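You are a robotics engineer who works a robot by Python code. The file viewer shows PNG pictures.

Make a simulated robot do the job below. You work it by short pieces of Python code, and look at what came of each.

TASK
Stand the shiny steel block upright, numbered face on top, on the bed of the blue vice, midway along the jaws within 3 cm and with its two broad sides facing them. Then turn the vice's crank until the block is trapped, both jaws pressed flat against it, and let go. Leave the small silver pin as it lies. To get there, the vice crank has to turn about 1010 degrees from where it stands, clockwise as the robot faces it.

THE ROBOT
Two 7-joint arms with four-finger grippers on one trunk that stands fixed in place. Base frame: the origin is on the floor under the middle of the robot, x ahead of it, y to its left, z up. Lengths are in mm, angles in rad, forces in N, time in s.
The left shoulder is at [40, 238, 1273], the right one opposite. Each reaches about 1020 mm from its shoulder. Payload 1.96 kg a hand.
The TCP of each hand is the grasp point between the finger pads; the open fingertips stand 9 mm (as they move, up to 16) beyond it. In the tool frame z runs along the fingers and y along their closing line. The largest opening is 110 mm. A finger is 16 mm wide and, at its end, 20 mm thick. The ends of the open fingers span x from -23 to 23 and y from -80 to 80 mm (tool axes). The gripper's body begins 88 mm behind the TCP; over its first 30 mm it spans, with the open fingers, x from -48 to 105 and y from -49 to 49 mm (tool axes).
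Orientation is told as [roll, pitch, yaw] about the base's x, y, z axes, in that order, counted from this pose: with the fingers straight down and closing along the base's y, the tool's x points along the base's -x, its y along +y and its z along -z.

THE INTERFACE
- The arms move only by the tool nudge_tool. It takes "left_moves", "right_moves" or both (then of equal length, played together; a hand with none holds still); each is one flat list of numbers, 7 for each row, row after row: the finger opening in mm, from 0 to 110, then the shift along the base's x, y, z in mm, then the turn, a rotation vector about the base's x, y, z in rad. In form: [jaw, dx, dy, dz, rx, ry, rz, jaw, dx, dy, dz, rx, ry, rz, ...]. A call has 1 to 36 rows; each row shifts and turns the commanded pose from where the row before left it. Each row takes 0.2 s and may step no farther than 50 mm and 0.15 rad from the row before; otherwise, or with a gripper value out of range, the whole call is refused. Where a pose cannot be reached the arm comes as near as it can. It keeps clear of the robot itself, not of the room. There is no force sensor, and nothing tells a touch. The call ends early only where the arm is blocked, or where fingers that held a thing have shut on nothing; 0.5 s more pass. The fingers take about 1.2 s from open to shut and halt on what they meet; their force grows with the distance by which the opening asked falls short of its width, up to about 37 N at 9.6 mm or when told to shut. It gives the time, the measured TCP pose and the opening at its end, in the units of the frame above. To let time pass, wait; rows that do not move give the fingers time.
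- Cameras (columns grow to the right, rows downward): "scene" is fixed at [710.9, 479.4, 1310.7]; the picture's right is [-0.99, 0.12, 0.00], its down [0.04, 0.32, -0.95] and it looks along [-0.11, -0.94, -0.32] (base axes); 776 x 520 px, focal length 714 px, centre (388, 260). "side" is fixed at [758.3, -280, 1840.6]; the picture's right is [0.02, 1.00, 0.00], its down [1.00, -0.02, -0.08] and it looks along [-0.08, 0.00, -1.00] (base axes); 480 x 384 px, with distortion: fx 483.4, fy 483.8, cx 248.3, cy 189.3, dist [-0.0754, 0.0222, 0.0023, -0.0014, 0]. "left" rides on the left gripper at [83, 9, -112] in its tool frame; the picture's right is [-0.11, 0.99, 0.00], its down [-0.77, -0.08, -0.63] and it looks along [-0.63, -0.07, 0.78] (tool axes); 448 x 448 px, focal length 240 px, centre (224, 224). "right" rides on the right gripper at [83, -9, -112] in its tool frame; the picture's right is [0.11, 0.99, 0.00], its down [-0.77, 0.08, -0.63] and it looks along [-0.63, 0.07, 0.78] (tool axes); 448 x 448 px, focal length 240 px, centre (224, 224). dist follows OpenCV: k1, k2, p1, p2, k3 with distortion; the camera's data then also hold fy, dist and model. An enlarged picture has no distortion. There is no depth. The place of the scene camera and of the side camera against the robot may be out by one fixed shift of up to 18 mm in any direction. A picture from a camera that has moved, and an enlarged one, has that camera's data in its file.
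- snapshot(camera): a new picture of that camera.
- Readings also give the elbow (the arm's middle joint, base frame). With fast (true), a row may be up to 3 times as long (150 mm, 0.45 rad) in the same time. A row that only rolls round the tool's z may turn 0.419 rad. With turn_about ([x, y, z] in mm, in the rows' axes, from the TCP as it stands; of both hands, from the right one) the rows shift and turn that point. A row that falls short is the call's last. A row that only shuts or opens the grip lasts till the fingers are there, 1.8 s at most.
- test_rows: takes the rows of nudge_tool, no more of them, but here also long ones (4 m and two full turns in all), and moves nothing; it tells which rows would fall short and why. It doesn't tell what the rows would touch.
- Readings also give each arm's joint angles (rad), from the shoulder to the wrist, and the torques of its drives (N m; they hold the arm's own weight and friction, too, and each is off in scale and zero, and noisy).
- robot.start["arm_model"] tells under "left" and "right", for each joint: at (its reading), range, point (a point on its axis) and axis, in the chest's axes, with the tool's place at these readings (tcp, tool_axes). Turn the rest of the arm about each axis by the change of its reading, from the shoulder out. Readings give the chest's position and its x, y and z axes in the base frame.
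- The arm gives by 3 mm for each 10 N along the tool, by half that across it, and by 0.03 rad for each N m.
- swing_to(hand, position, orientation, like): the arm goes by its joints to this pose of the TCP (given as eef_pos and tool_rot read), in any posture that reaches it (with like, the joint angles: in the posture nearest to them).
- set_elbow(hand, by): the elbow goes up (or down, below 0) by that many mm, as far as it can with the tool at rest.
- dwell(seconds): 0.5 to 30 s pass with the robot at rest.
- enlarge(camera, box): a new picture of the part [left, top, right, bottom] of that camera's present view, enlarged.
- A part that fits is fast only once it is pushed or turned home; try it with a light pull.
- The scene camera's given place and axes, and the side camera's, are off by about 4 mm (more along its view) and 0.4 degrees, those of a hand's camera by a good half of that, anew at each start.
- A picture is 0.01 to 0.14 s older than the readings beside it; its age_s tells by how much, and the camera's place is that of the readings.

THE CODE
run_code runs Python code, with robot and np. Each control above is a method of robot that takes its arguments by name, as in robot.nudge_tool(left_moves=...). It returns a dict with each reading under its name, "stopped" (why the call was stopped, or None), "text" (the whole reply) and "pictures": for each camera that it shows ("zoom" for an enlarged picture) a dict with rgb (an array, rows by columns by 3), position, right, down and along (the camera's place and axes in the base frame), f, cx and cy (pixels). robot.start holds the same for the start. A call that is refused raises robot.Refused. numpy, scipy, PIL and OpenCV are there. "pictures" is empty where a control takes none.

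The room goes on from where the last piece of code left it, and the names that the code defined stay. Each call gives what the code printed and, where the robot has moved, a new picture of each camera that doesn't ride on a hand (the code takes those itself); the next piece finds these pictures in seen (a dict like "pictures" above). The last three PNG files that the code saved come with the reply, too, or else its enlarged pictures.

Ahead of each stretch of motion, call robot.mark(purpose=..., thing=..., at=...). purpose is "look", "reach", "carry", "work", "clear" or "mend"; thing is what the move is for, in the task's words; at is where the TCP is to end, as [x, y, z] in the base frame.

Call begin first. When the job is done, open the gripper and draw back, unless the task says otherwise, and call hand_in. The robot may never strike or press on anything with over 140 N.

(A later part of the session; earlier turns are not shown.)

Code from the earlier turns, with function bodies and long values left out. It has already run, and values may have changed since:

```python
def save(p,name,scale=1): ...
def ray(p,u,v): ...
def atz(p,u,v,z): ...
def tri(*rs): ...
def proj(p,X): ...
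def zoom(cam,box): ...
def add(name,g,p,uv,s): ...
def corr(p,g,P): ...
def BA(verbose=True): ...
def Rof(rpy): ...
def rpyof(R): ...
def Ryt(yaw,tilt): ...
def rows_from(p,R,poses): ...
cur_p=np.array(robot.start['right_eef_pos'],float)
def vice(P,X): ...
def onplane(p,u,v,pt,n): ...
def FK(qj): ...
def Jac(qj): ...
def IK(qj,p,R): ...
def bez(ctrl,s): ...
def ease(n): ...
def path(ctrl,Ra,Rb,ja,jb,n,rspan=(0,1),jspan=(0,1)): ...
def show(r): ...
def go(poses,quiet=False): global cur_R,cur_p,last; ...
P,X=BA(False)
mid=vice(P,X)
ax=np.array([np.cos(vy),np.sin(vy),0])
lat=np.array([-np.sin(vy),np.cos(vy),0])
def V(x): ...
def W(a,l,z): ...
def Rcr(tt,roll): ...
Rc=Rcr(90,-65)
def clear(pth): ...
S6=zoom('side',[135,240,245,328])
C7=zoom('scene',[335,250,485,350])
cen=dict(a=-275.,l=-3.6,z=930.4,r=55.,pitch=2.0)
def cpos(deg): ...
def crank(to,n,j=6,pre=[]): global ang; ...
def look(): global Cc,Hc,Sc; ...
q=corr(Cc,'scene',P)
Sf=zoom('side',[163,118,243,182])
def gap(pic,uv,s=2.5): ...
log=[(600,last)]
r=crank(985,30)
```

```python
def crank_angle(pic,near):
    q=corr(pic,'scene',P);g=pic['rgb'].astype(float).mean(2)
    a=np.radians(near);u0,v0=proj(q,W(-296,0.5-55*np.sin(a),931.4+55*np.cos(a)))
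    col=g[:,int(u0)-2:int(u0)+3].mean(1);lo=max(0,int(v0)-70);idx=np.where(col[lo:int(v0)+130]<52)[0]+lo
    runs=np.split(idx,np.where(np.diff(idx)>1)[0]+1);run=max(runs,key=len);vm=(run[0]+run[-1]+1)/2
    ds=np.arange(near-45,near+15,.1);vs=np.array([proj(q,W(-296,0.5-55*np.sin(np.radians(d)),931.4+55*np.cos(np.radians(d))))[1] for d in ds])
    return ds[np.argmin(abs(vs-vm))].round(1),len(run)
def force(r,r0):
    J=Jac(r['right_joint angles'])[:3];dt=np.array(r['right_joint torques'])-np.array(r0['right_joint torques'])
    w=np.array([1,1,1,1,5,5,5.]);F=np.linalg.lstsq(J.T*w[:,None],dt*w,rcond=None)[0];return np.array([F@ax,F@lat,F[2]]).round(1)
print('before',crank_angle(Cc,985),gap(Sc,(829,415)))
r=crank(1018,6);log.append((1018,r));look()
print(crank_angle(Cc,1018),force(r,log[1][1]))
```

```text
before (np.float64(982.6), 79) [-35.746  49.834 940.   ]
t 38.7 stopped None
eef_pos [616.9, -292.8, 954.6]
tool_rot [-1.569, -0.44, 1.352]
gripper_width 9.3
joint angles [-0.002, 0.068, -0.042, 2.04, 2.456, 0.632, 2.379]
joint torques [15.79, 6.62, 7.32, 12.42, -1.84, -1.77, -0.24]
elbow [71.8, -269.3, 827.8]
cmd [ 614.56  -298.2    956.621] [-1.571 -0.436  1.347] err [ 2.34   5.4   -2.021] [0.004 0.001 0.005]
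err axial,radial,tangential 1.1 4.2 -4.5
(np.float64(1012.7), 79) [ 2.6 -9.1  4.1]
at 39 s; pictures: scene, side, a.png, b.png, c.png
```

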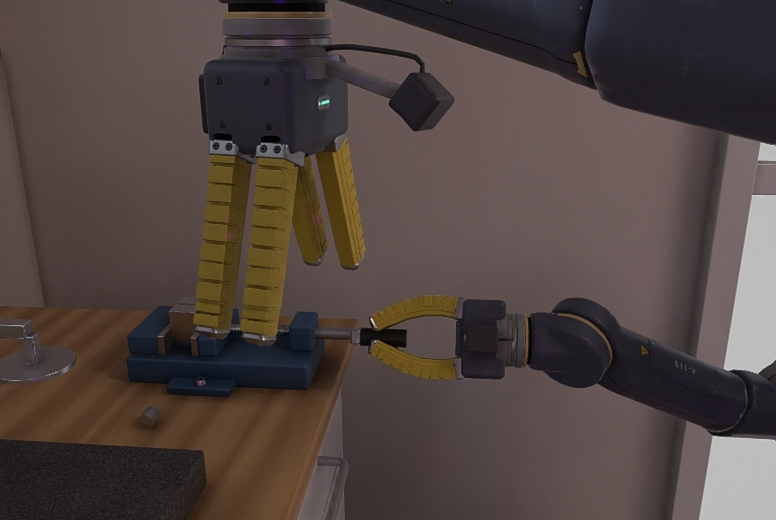

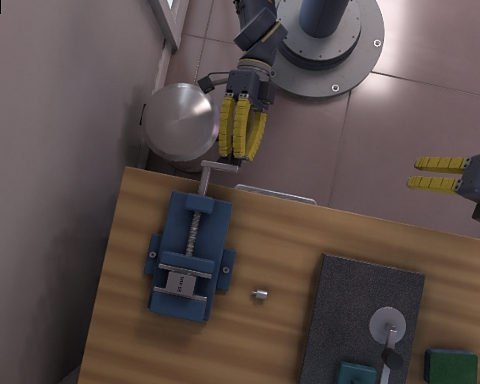

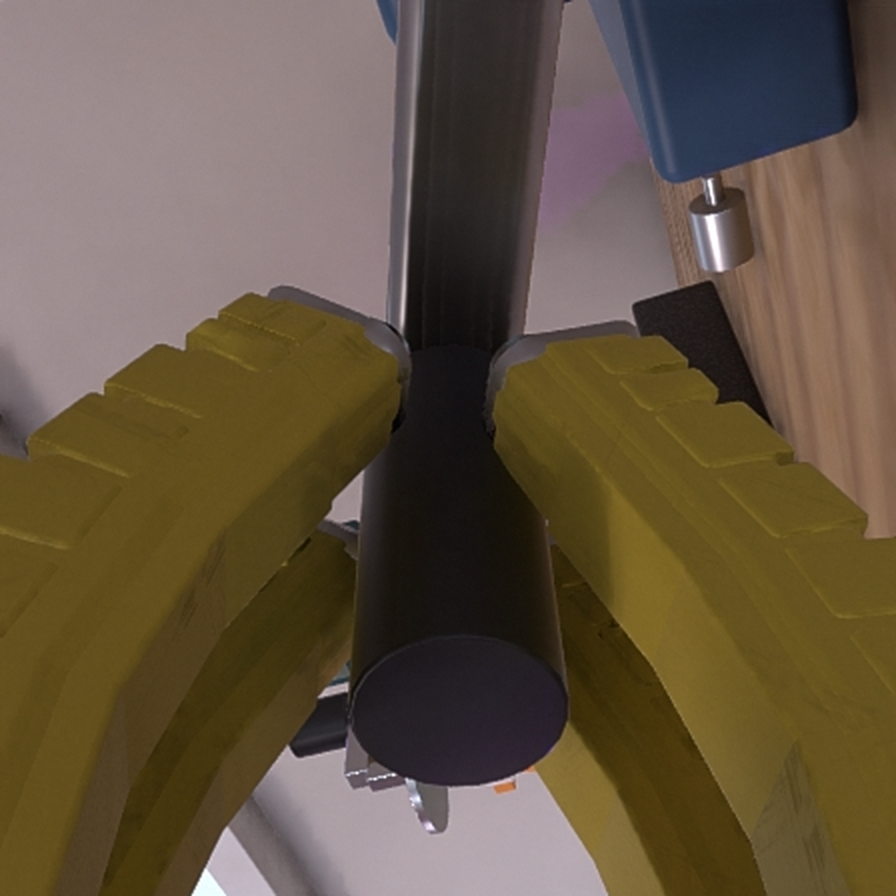

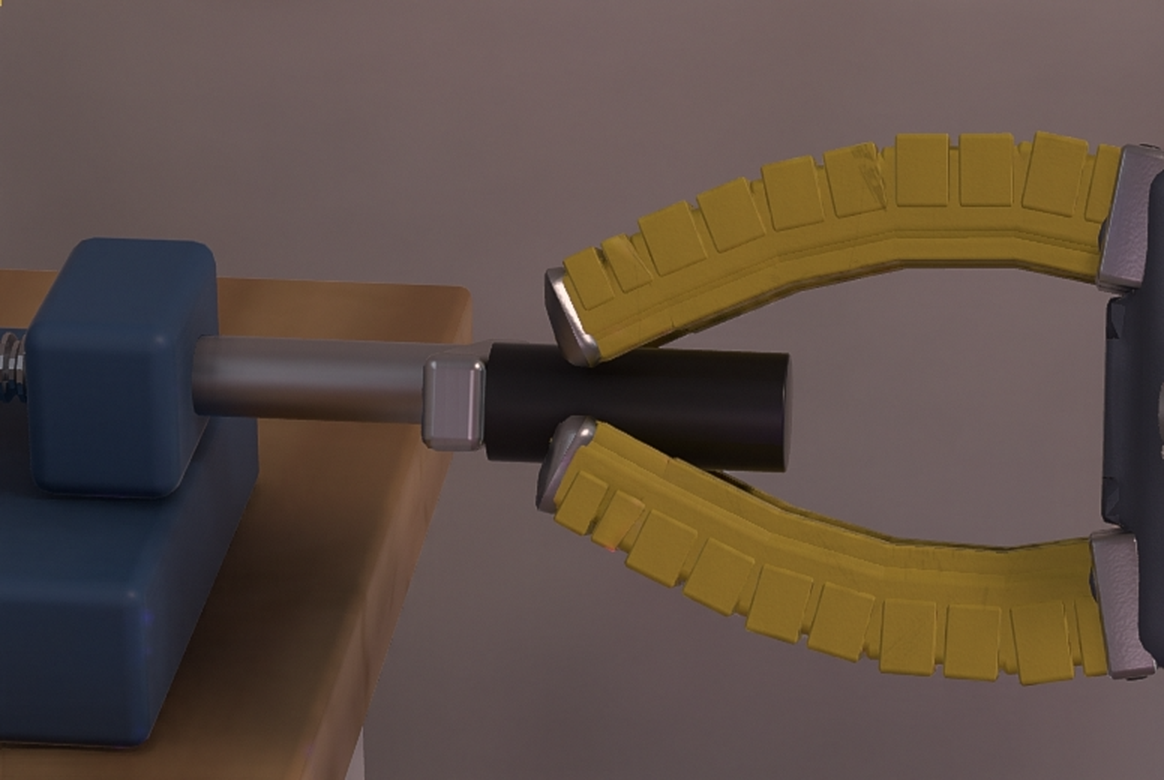

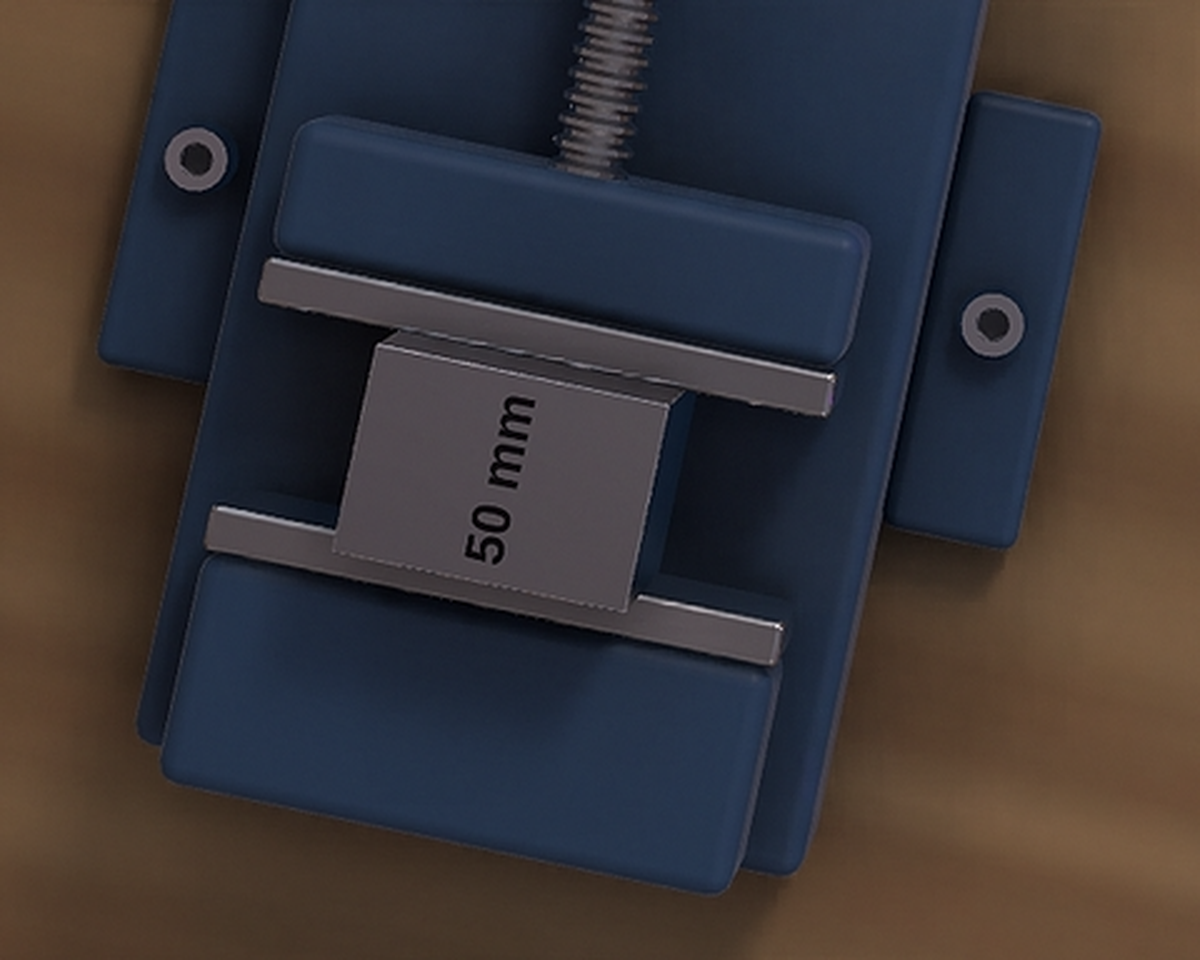

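```python
cen['r']=56.5
r=crank(1029,4,j=0);log.append((1029,r));look()
print(crank_angle(Cc,1025),force(r,log[1][1]))
```

```text
t 39.7 stopped None
eef_pos [616.5, -295.7, 958.4]
tool_rot [-1.558, -0.449, 1.345]
gripper_width 1.6
joint angles [0.002, 0.079, -0.045, 2.056, 2.466, 0.665, 2.367]
joint torques [20.83, 7.93, 8.8, 18.19, -2.98, -3.7, -0.49]
elbow [70.5, -272.9, 833.0]
cmd [ 613.529 -302.738  966.357] [-1.571 -0.436  1.347] err [ 2.971  7.038 -7.957] [0.015 0.008 0.003]
err axial,radial,tangential 1.3 0.8 -10.9
(np.float64(1019.5), 79) [ -0.5 -12.   15.2]
at 40 s; pictures: scene, side, a.png, b.png, c.png
```

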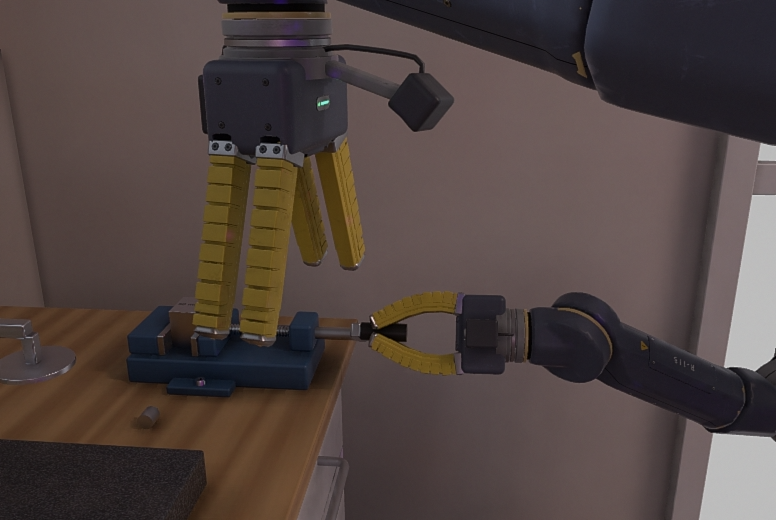

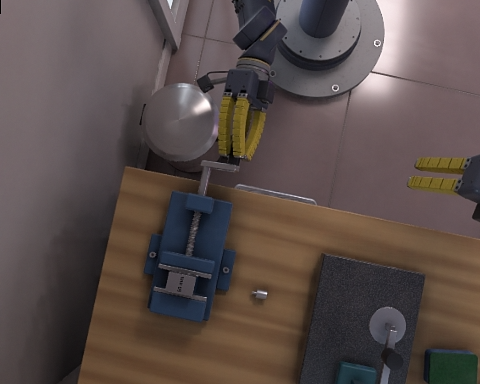

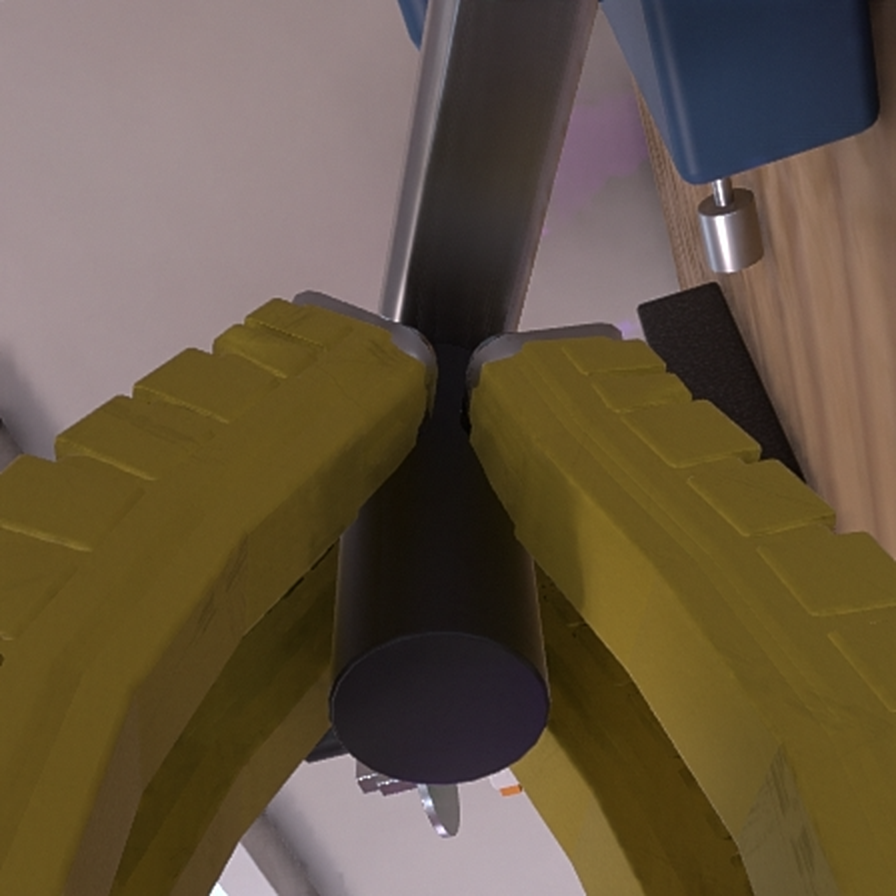

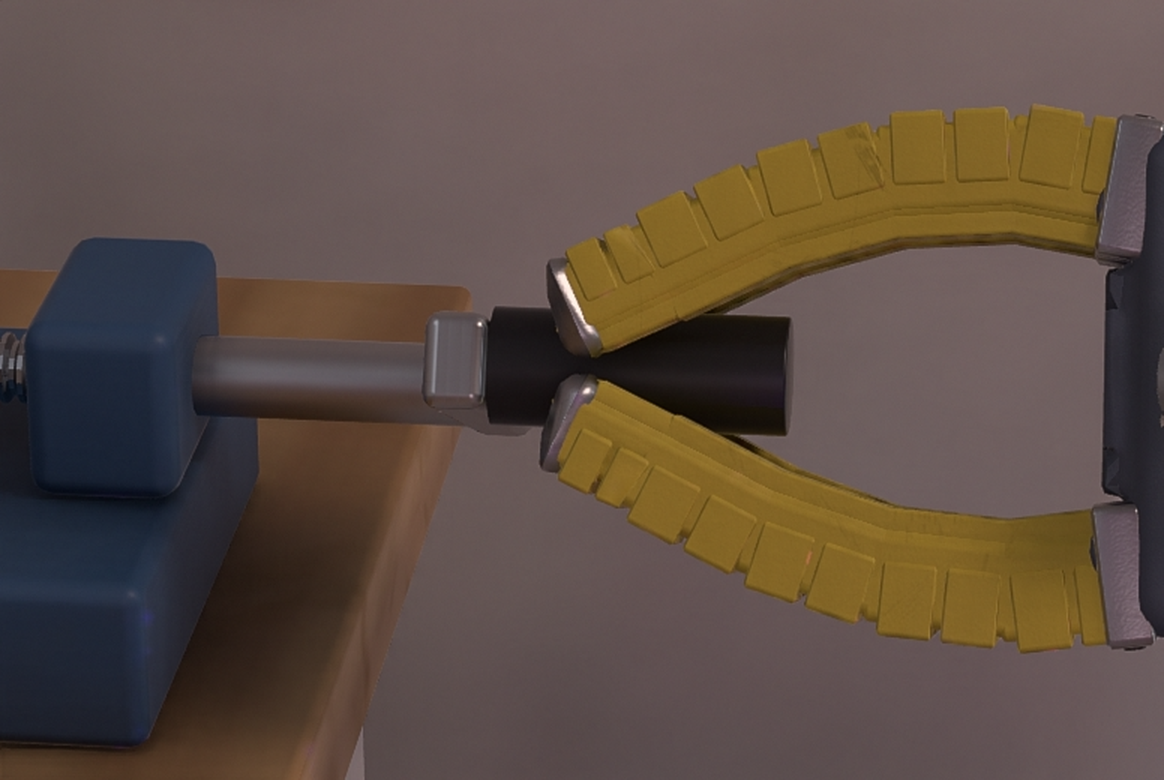

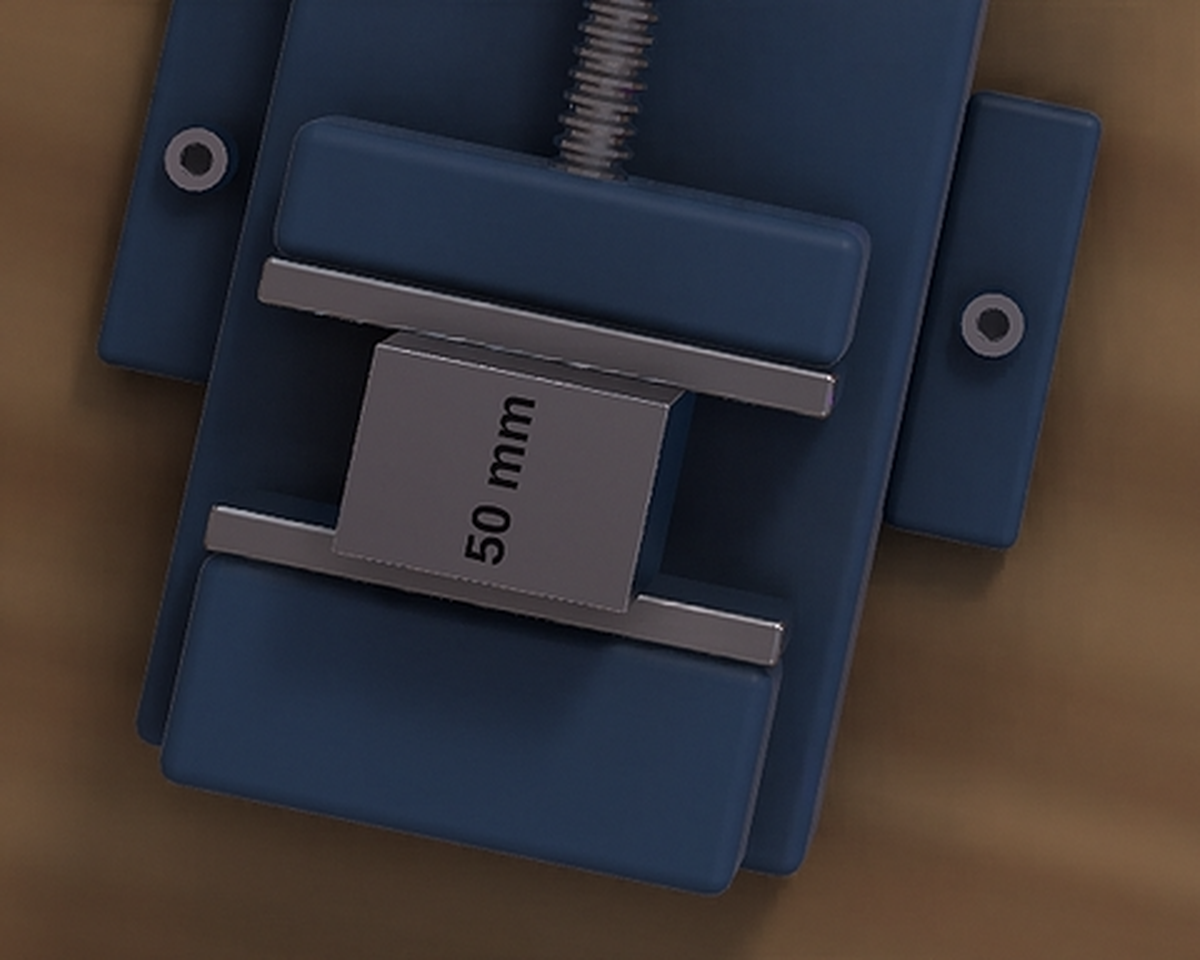

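```python
Stight=Sc
cen['r']=55.5
p0=cur_p.copy();p1=cpos(1020.5)
robot.mark(purpose='clear',thing="vice's crank",at=[float(v) for v in p1])
r=go([(46,p0+(p1-p0)*s,Rc) for s in (.15,.45,.8,1)]);look()
print(crank_angle(Cc,1020))
```

```text
t 40.9 stopped None
eef_pos [614.2, -297.3, 961.0]
tool_rot [-1.573, -0.442, 1.35]
gripper_width 46.9
joint angles [0.0, 0.079, -0.044, 2.049, 2.464, 0.648, 2.372]
joint torques [10.71, 1.48, 1.19, 7.65, -0.45, -0.93, -0.16]
elbow [74.0, -273.2, 831.8]
cmd [ 614.396 -298.923  958.968] [-1.571 -0.436  1.347] err [-0.196  1.623  2.032] [ 0.005 -0.003  0.002]
(np.float64(1020.1), 79)
at 41 s; pictures: scene, side, a.png, b.png, c.png
```

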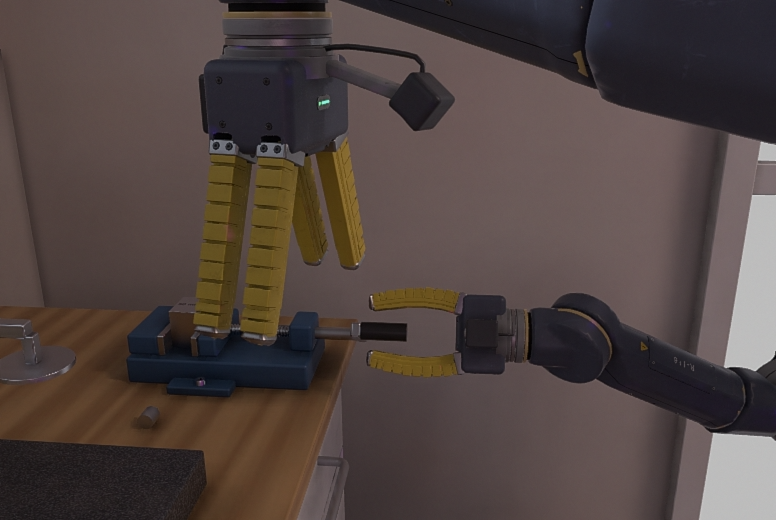

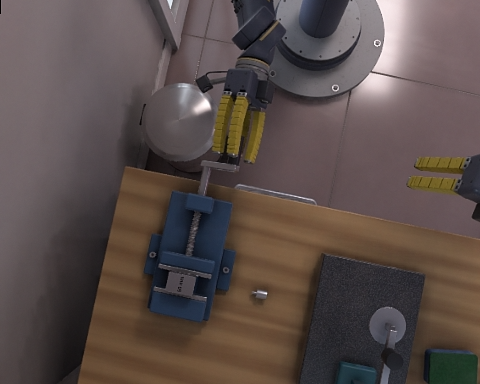

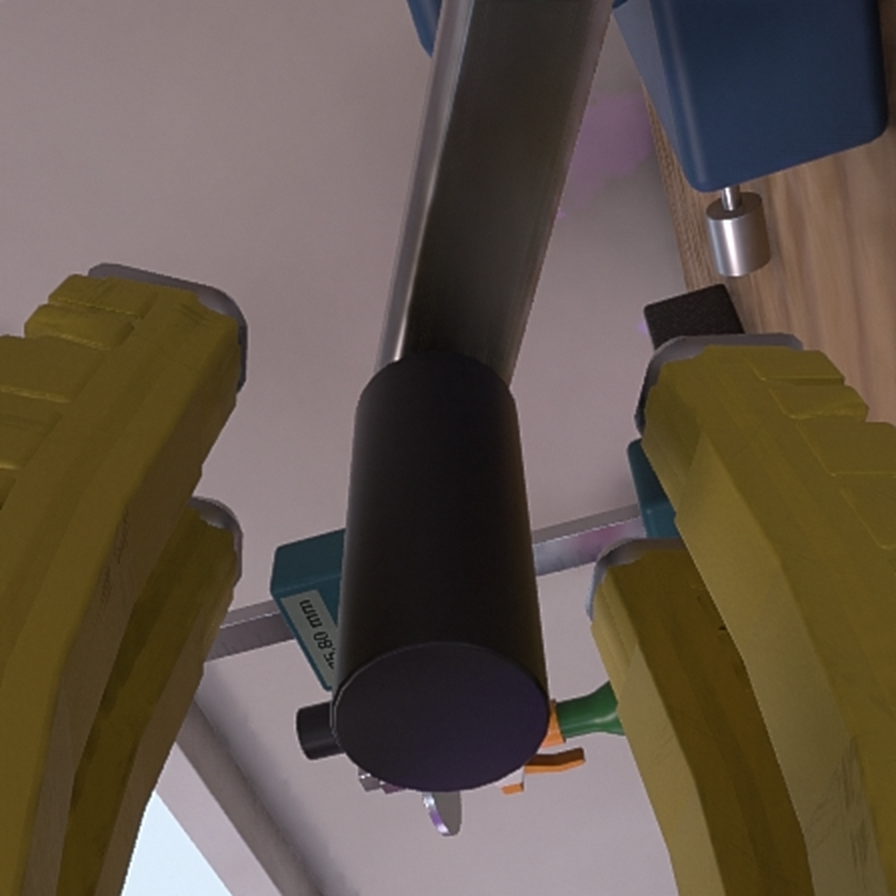

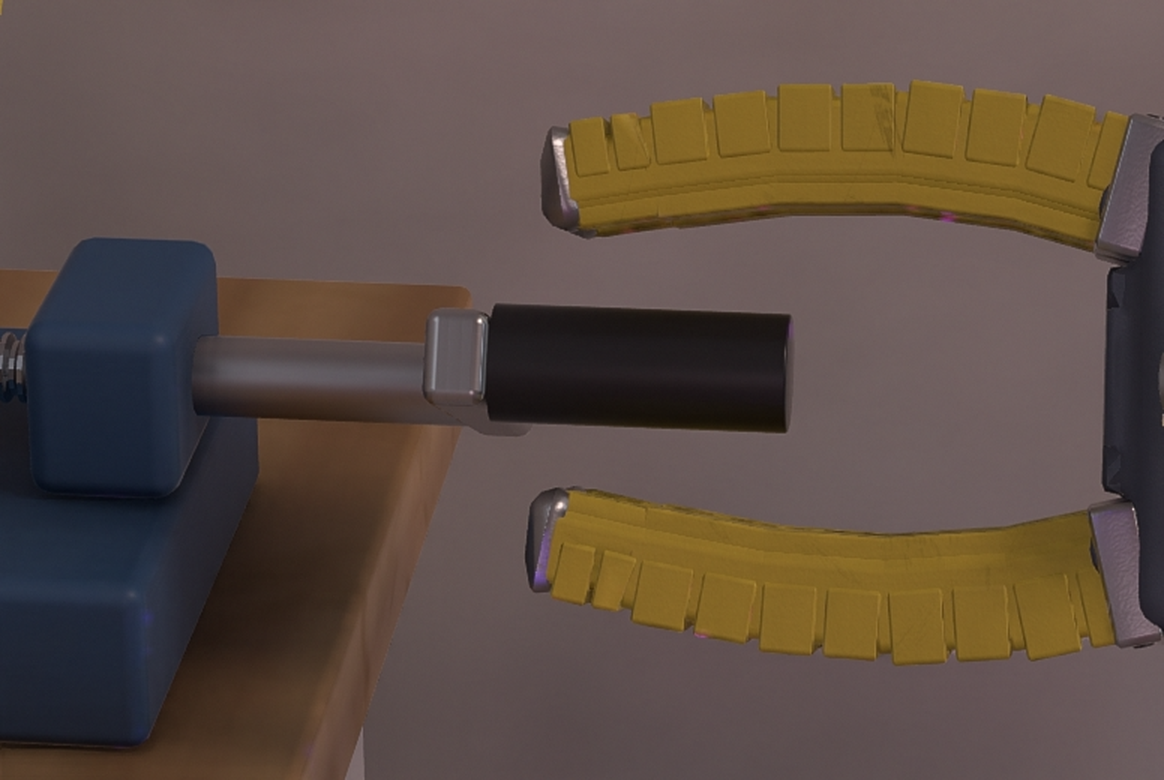

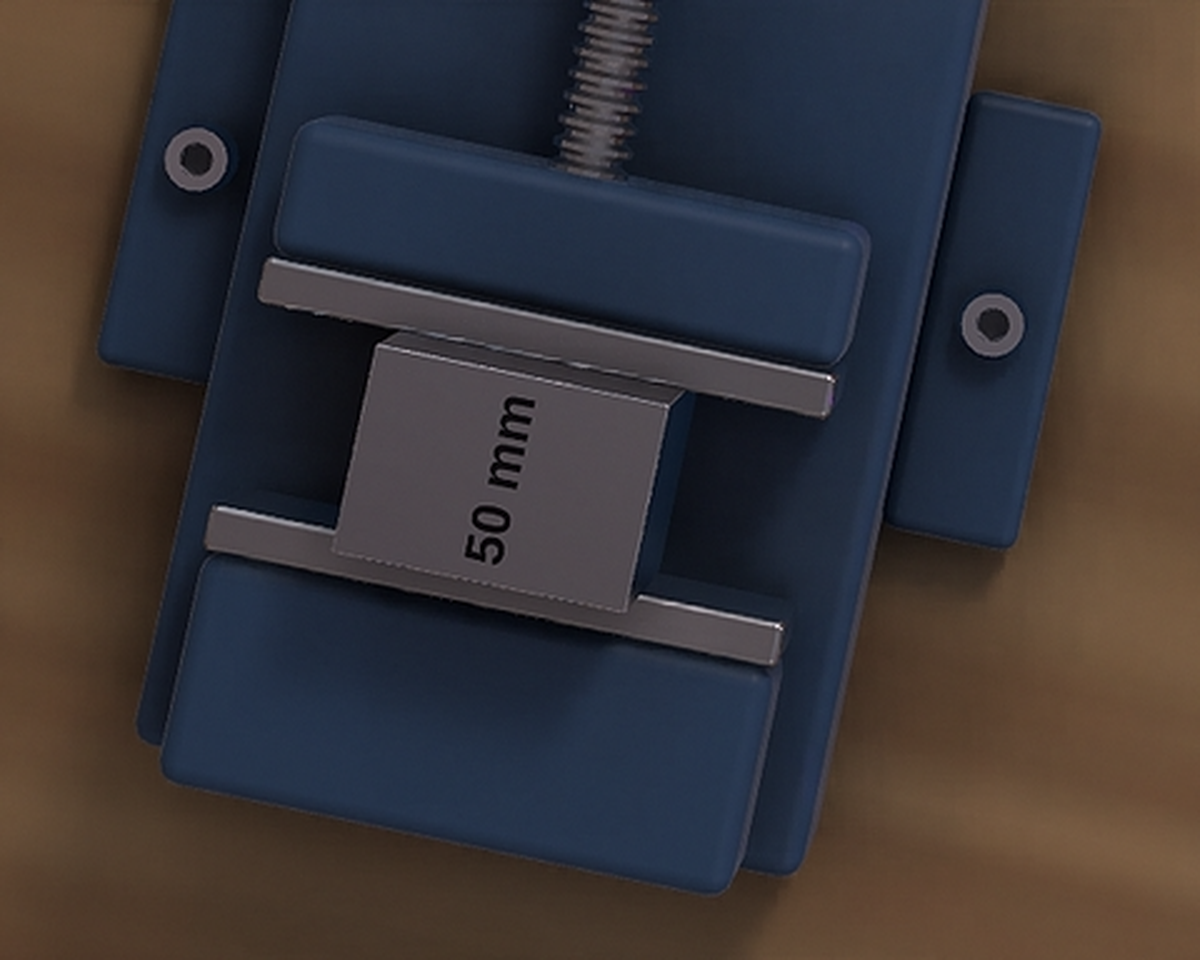

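```python
end=cur_p-ax*125
robot.mark(purpose='clear',thing="vice's crank",at=[float(v) for v in end])
r=go(path([cur_p,end],Rc,Rc,46,110,7))
Cc=zoom('scene',[285,275,465,395]);print(crank_angle(Cc,1020))
Cf=zoom('scene',[125,283,255,370]);save(Cf,'a.png',1.5)
Sf=zoom('side',[135,240,245,328]);save(Sf,'b.png',2.5)
Sg2=zoom('side',[240,230,432,384]);save(Sg2,'c.png',2.5)
q=corr(Sf,'side',P)
cs=np.array([V(atz(q,u/2.5,v/2.5,963.5)) for u,v in [(377,344),(669,405),(626,611),(333,551)]]);print(cs,cs.mean(0))
```

```text
t 42.7 stopped None
eef_pos [493.7, -269.6, 959.0]
tool_rot [-1.571, -0.441, 1.346]
gripper_width 109.8
joint angles [-0.283, 0.003, -0.063, 2.306, 2.391, 0.611, 2.368]
joint torques [3.07, 0.6, 1.14, 8.56, -0.18, -1.01, -0.06]
elbow [-54.6, -236.7, 840.3]
cmd [ 492.502 -271.23   958.968] [-1.571 -0.436  1.347] err [1.198 1.63  0.032] [ 0.005 -0.001 -0.001]
(np.float64(1020.0), 78)
[[-34.988 -24.728 963.5  ]
 [-34.815  24.755 963.5  ]
 [ -0.509  24.768 963.5  ]
 [ -0.463 -24.689 963.5  ]] [-17.694   0.026 963.5  ]
at 43 s; pictures: scene, side, a.png, b.png, c.png
```

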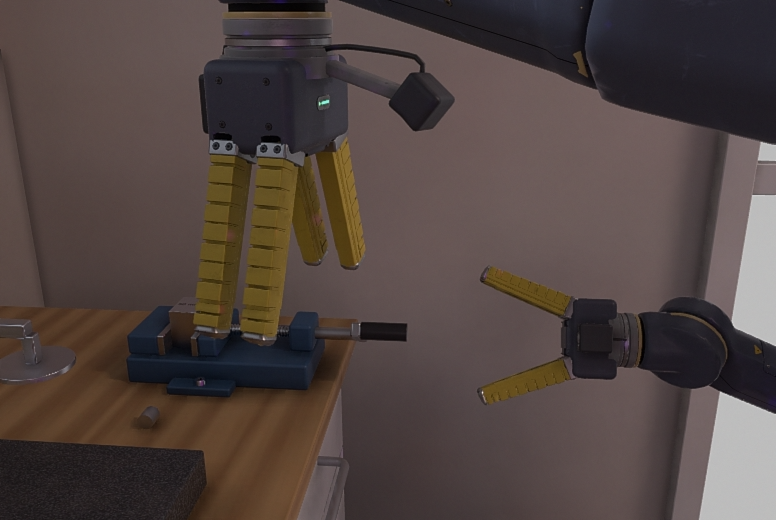

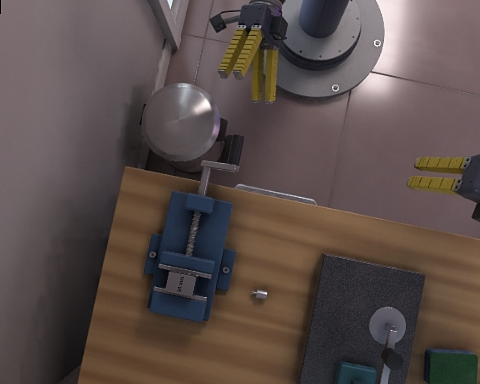

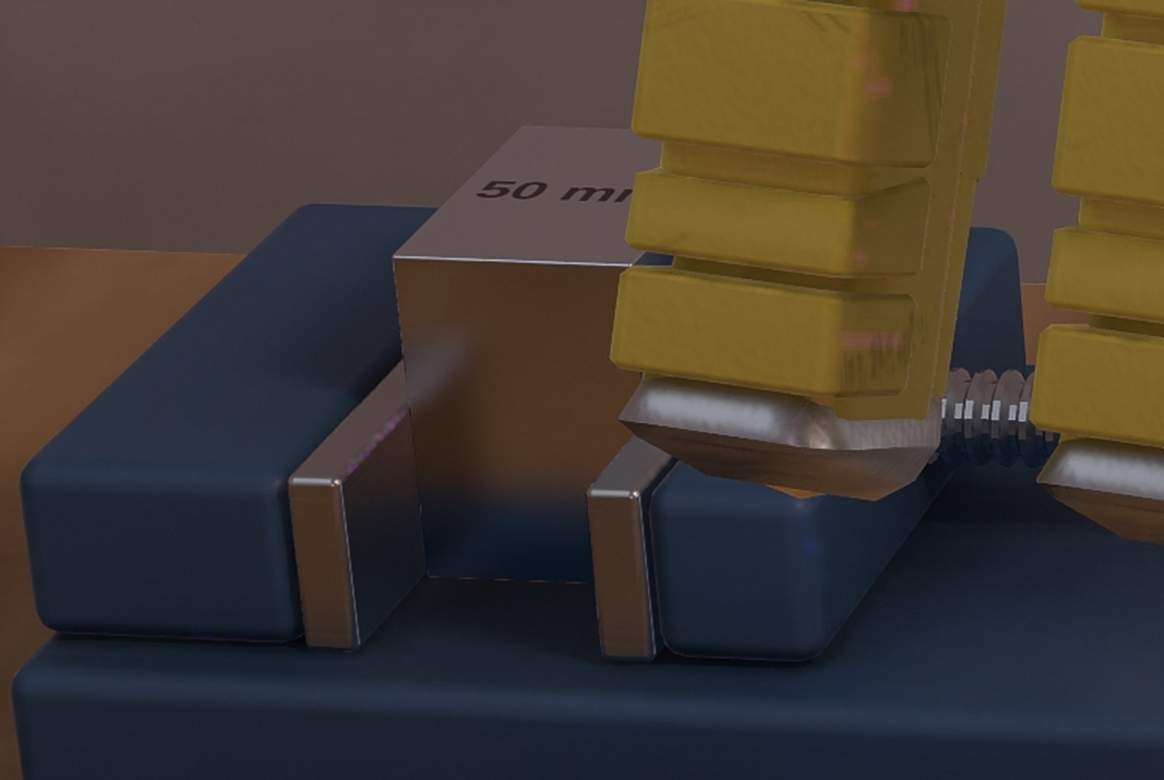

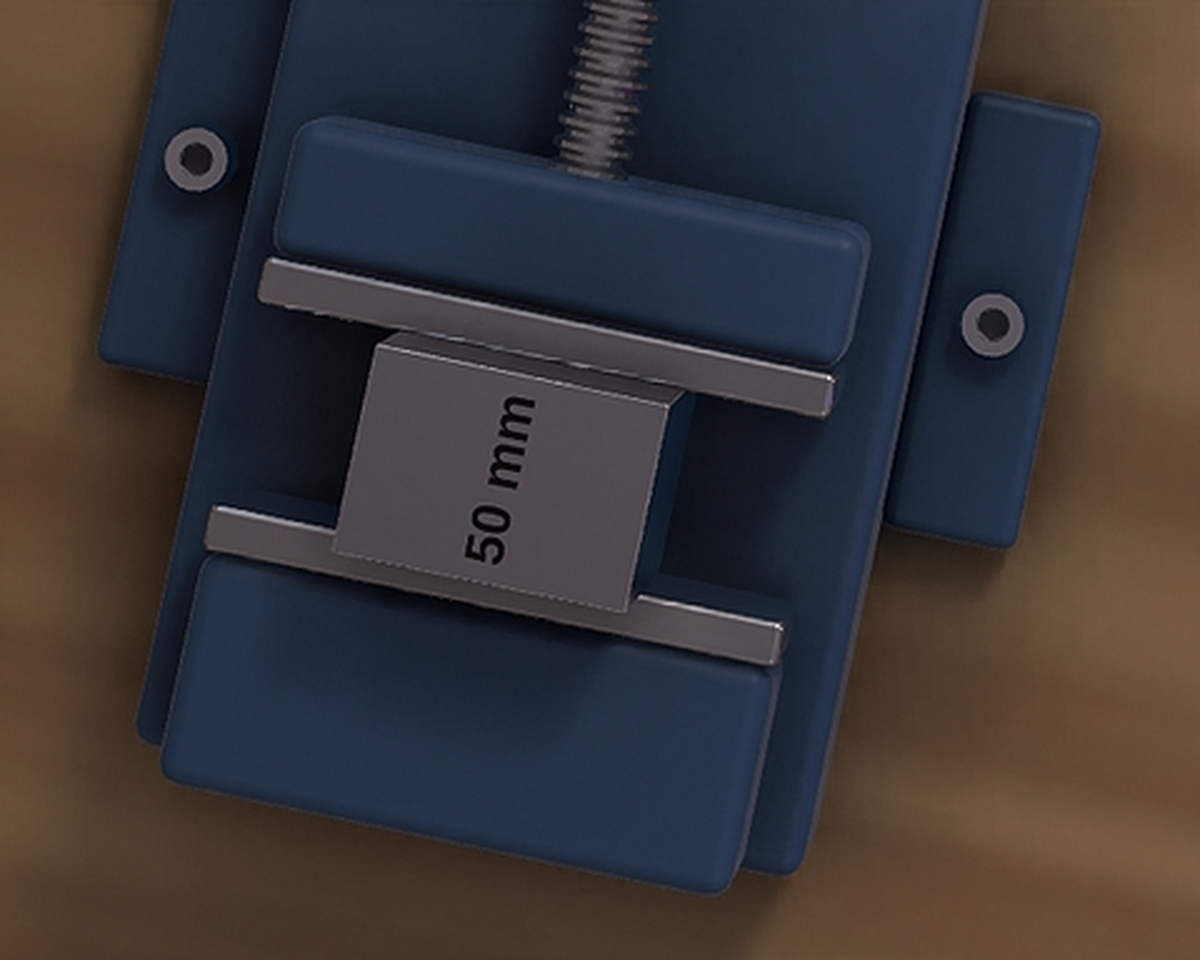

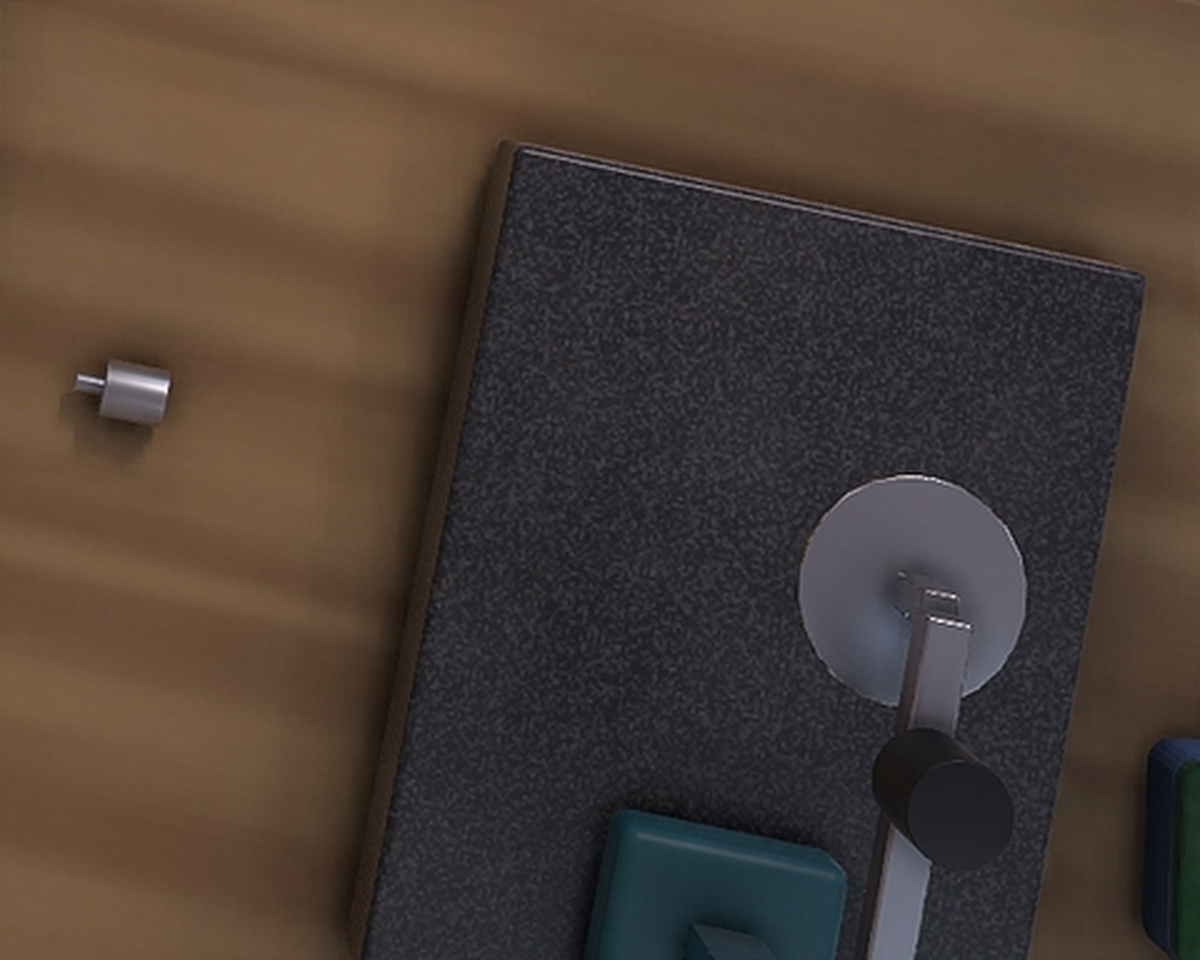

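Request:
hand_in()

```text
Handed in.
```

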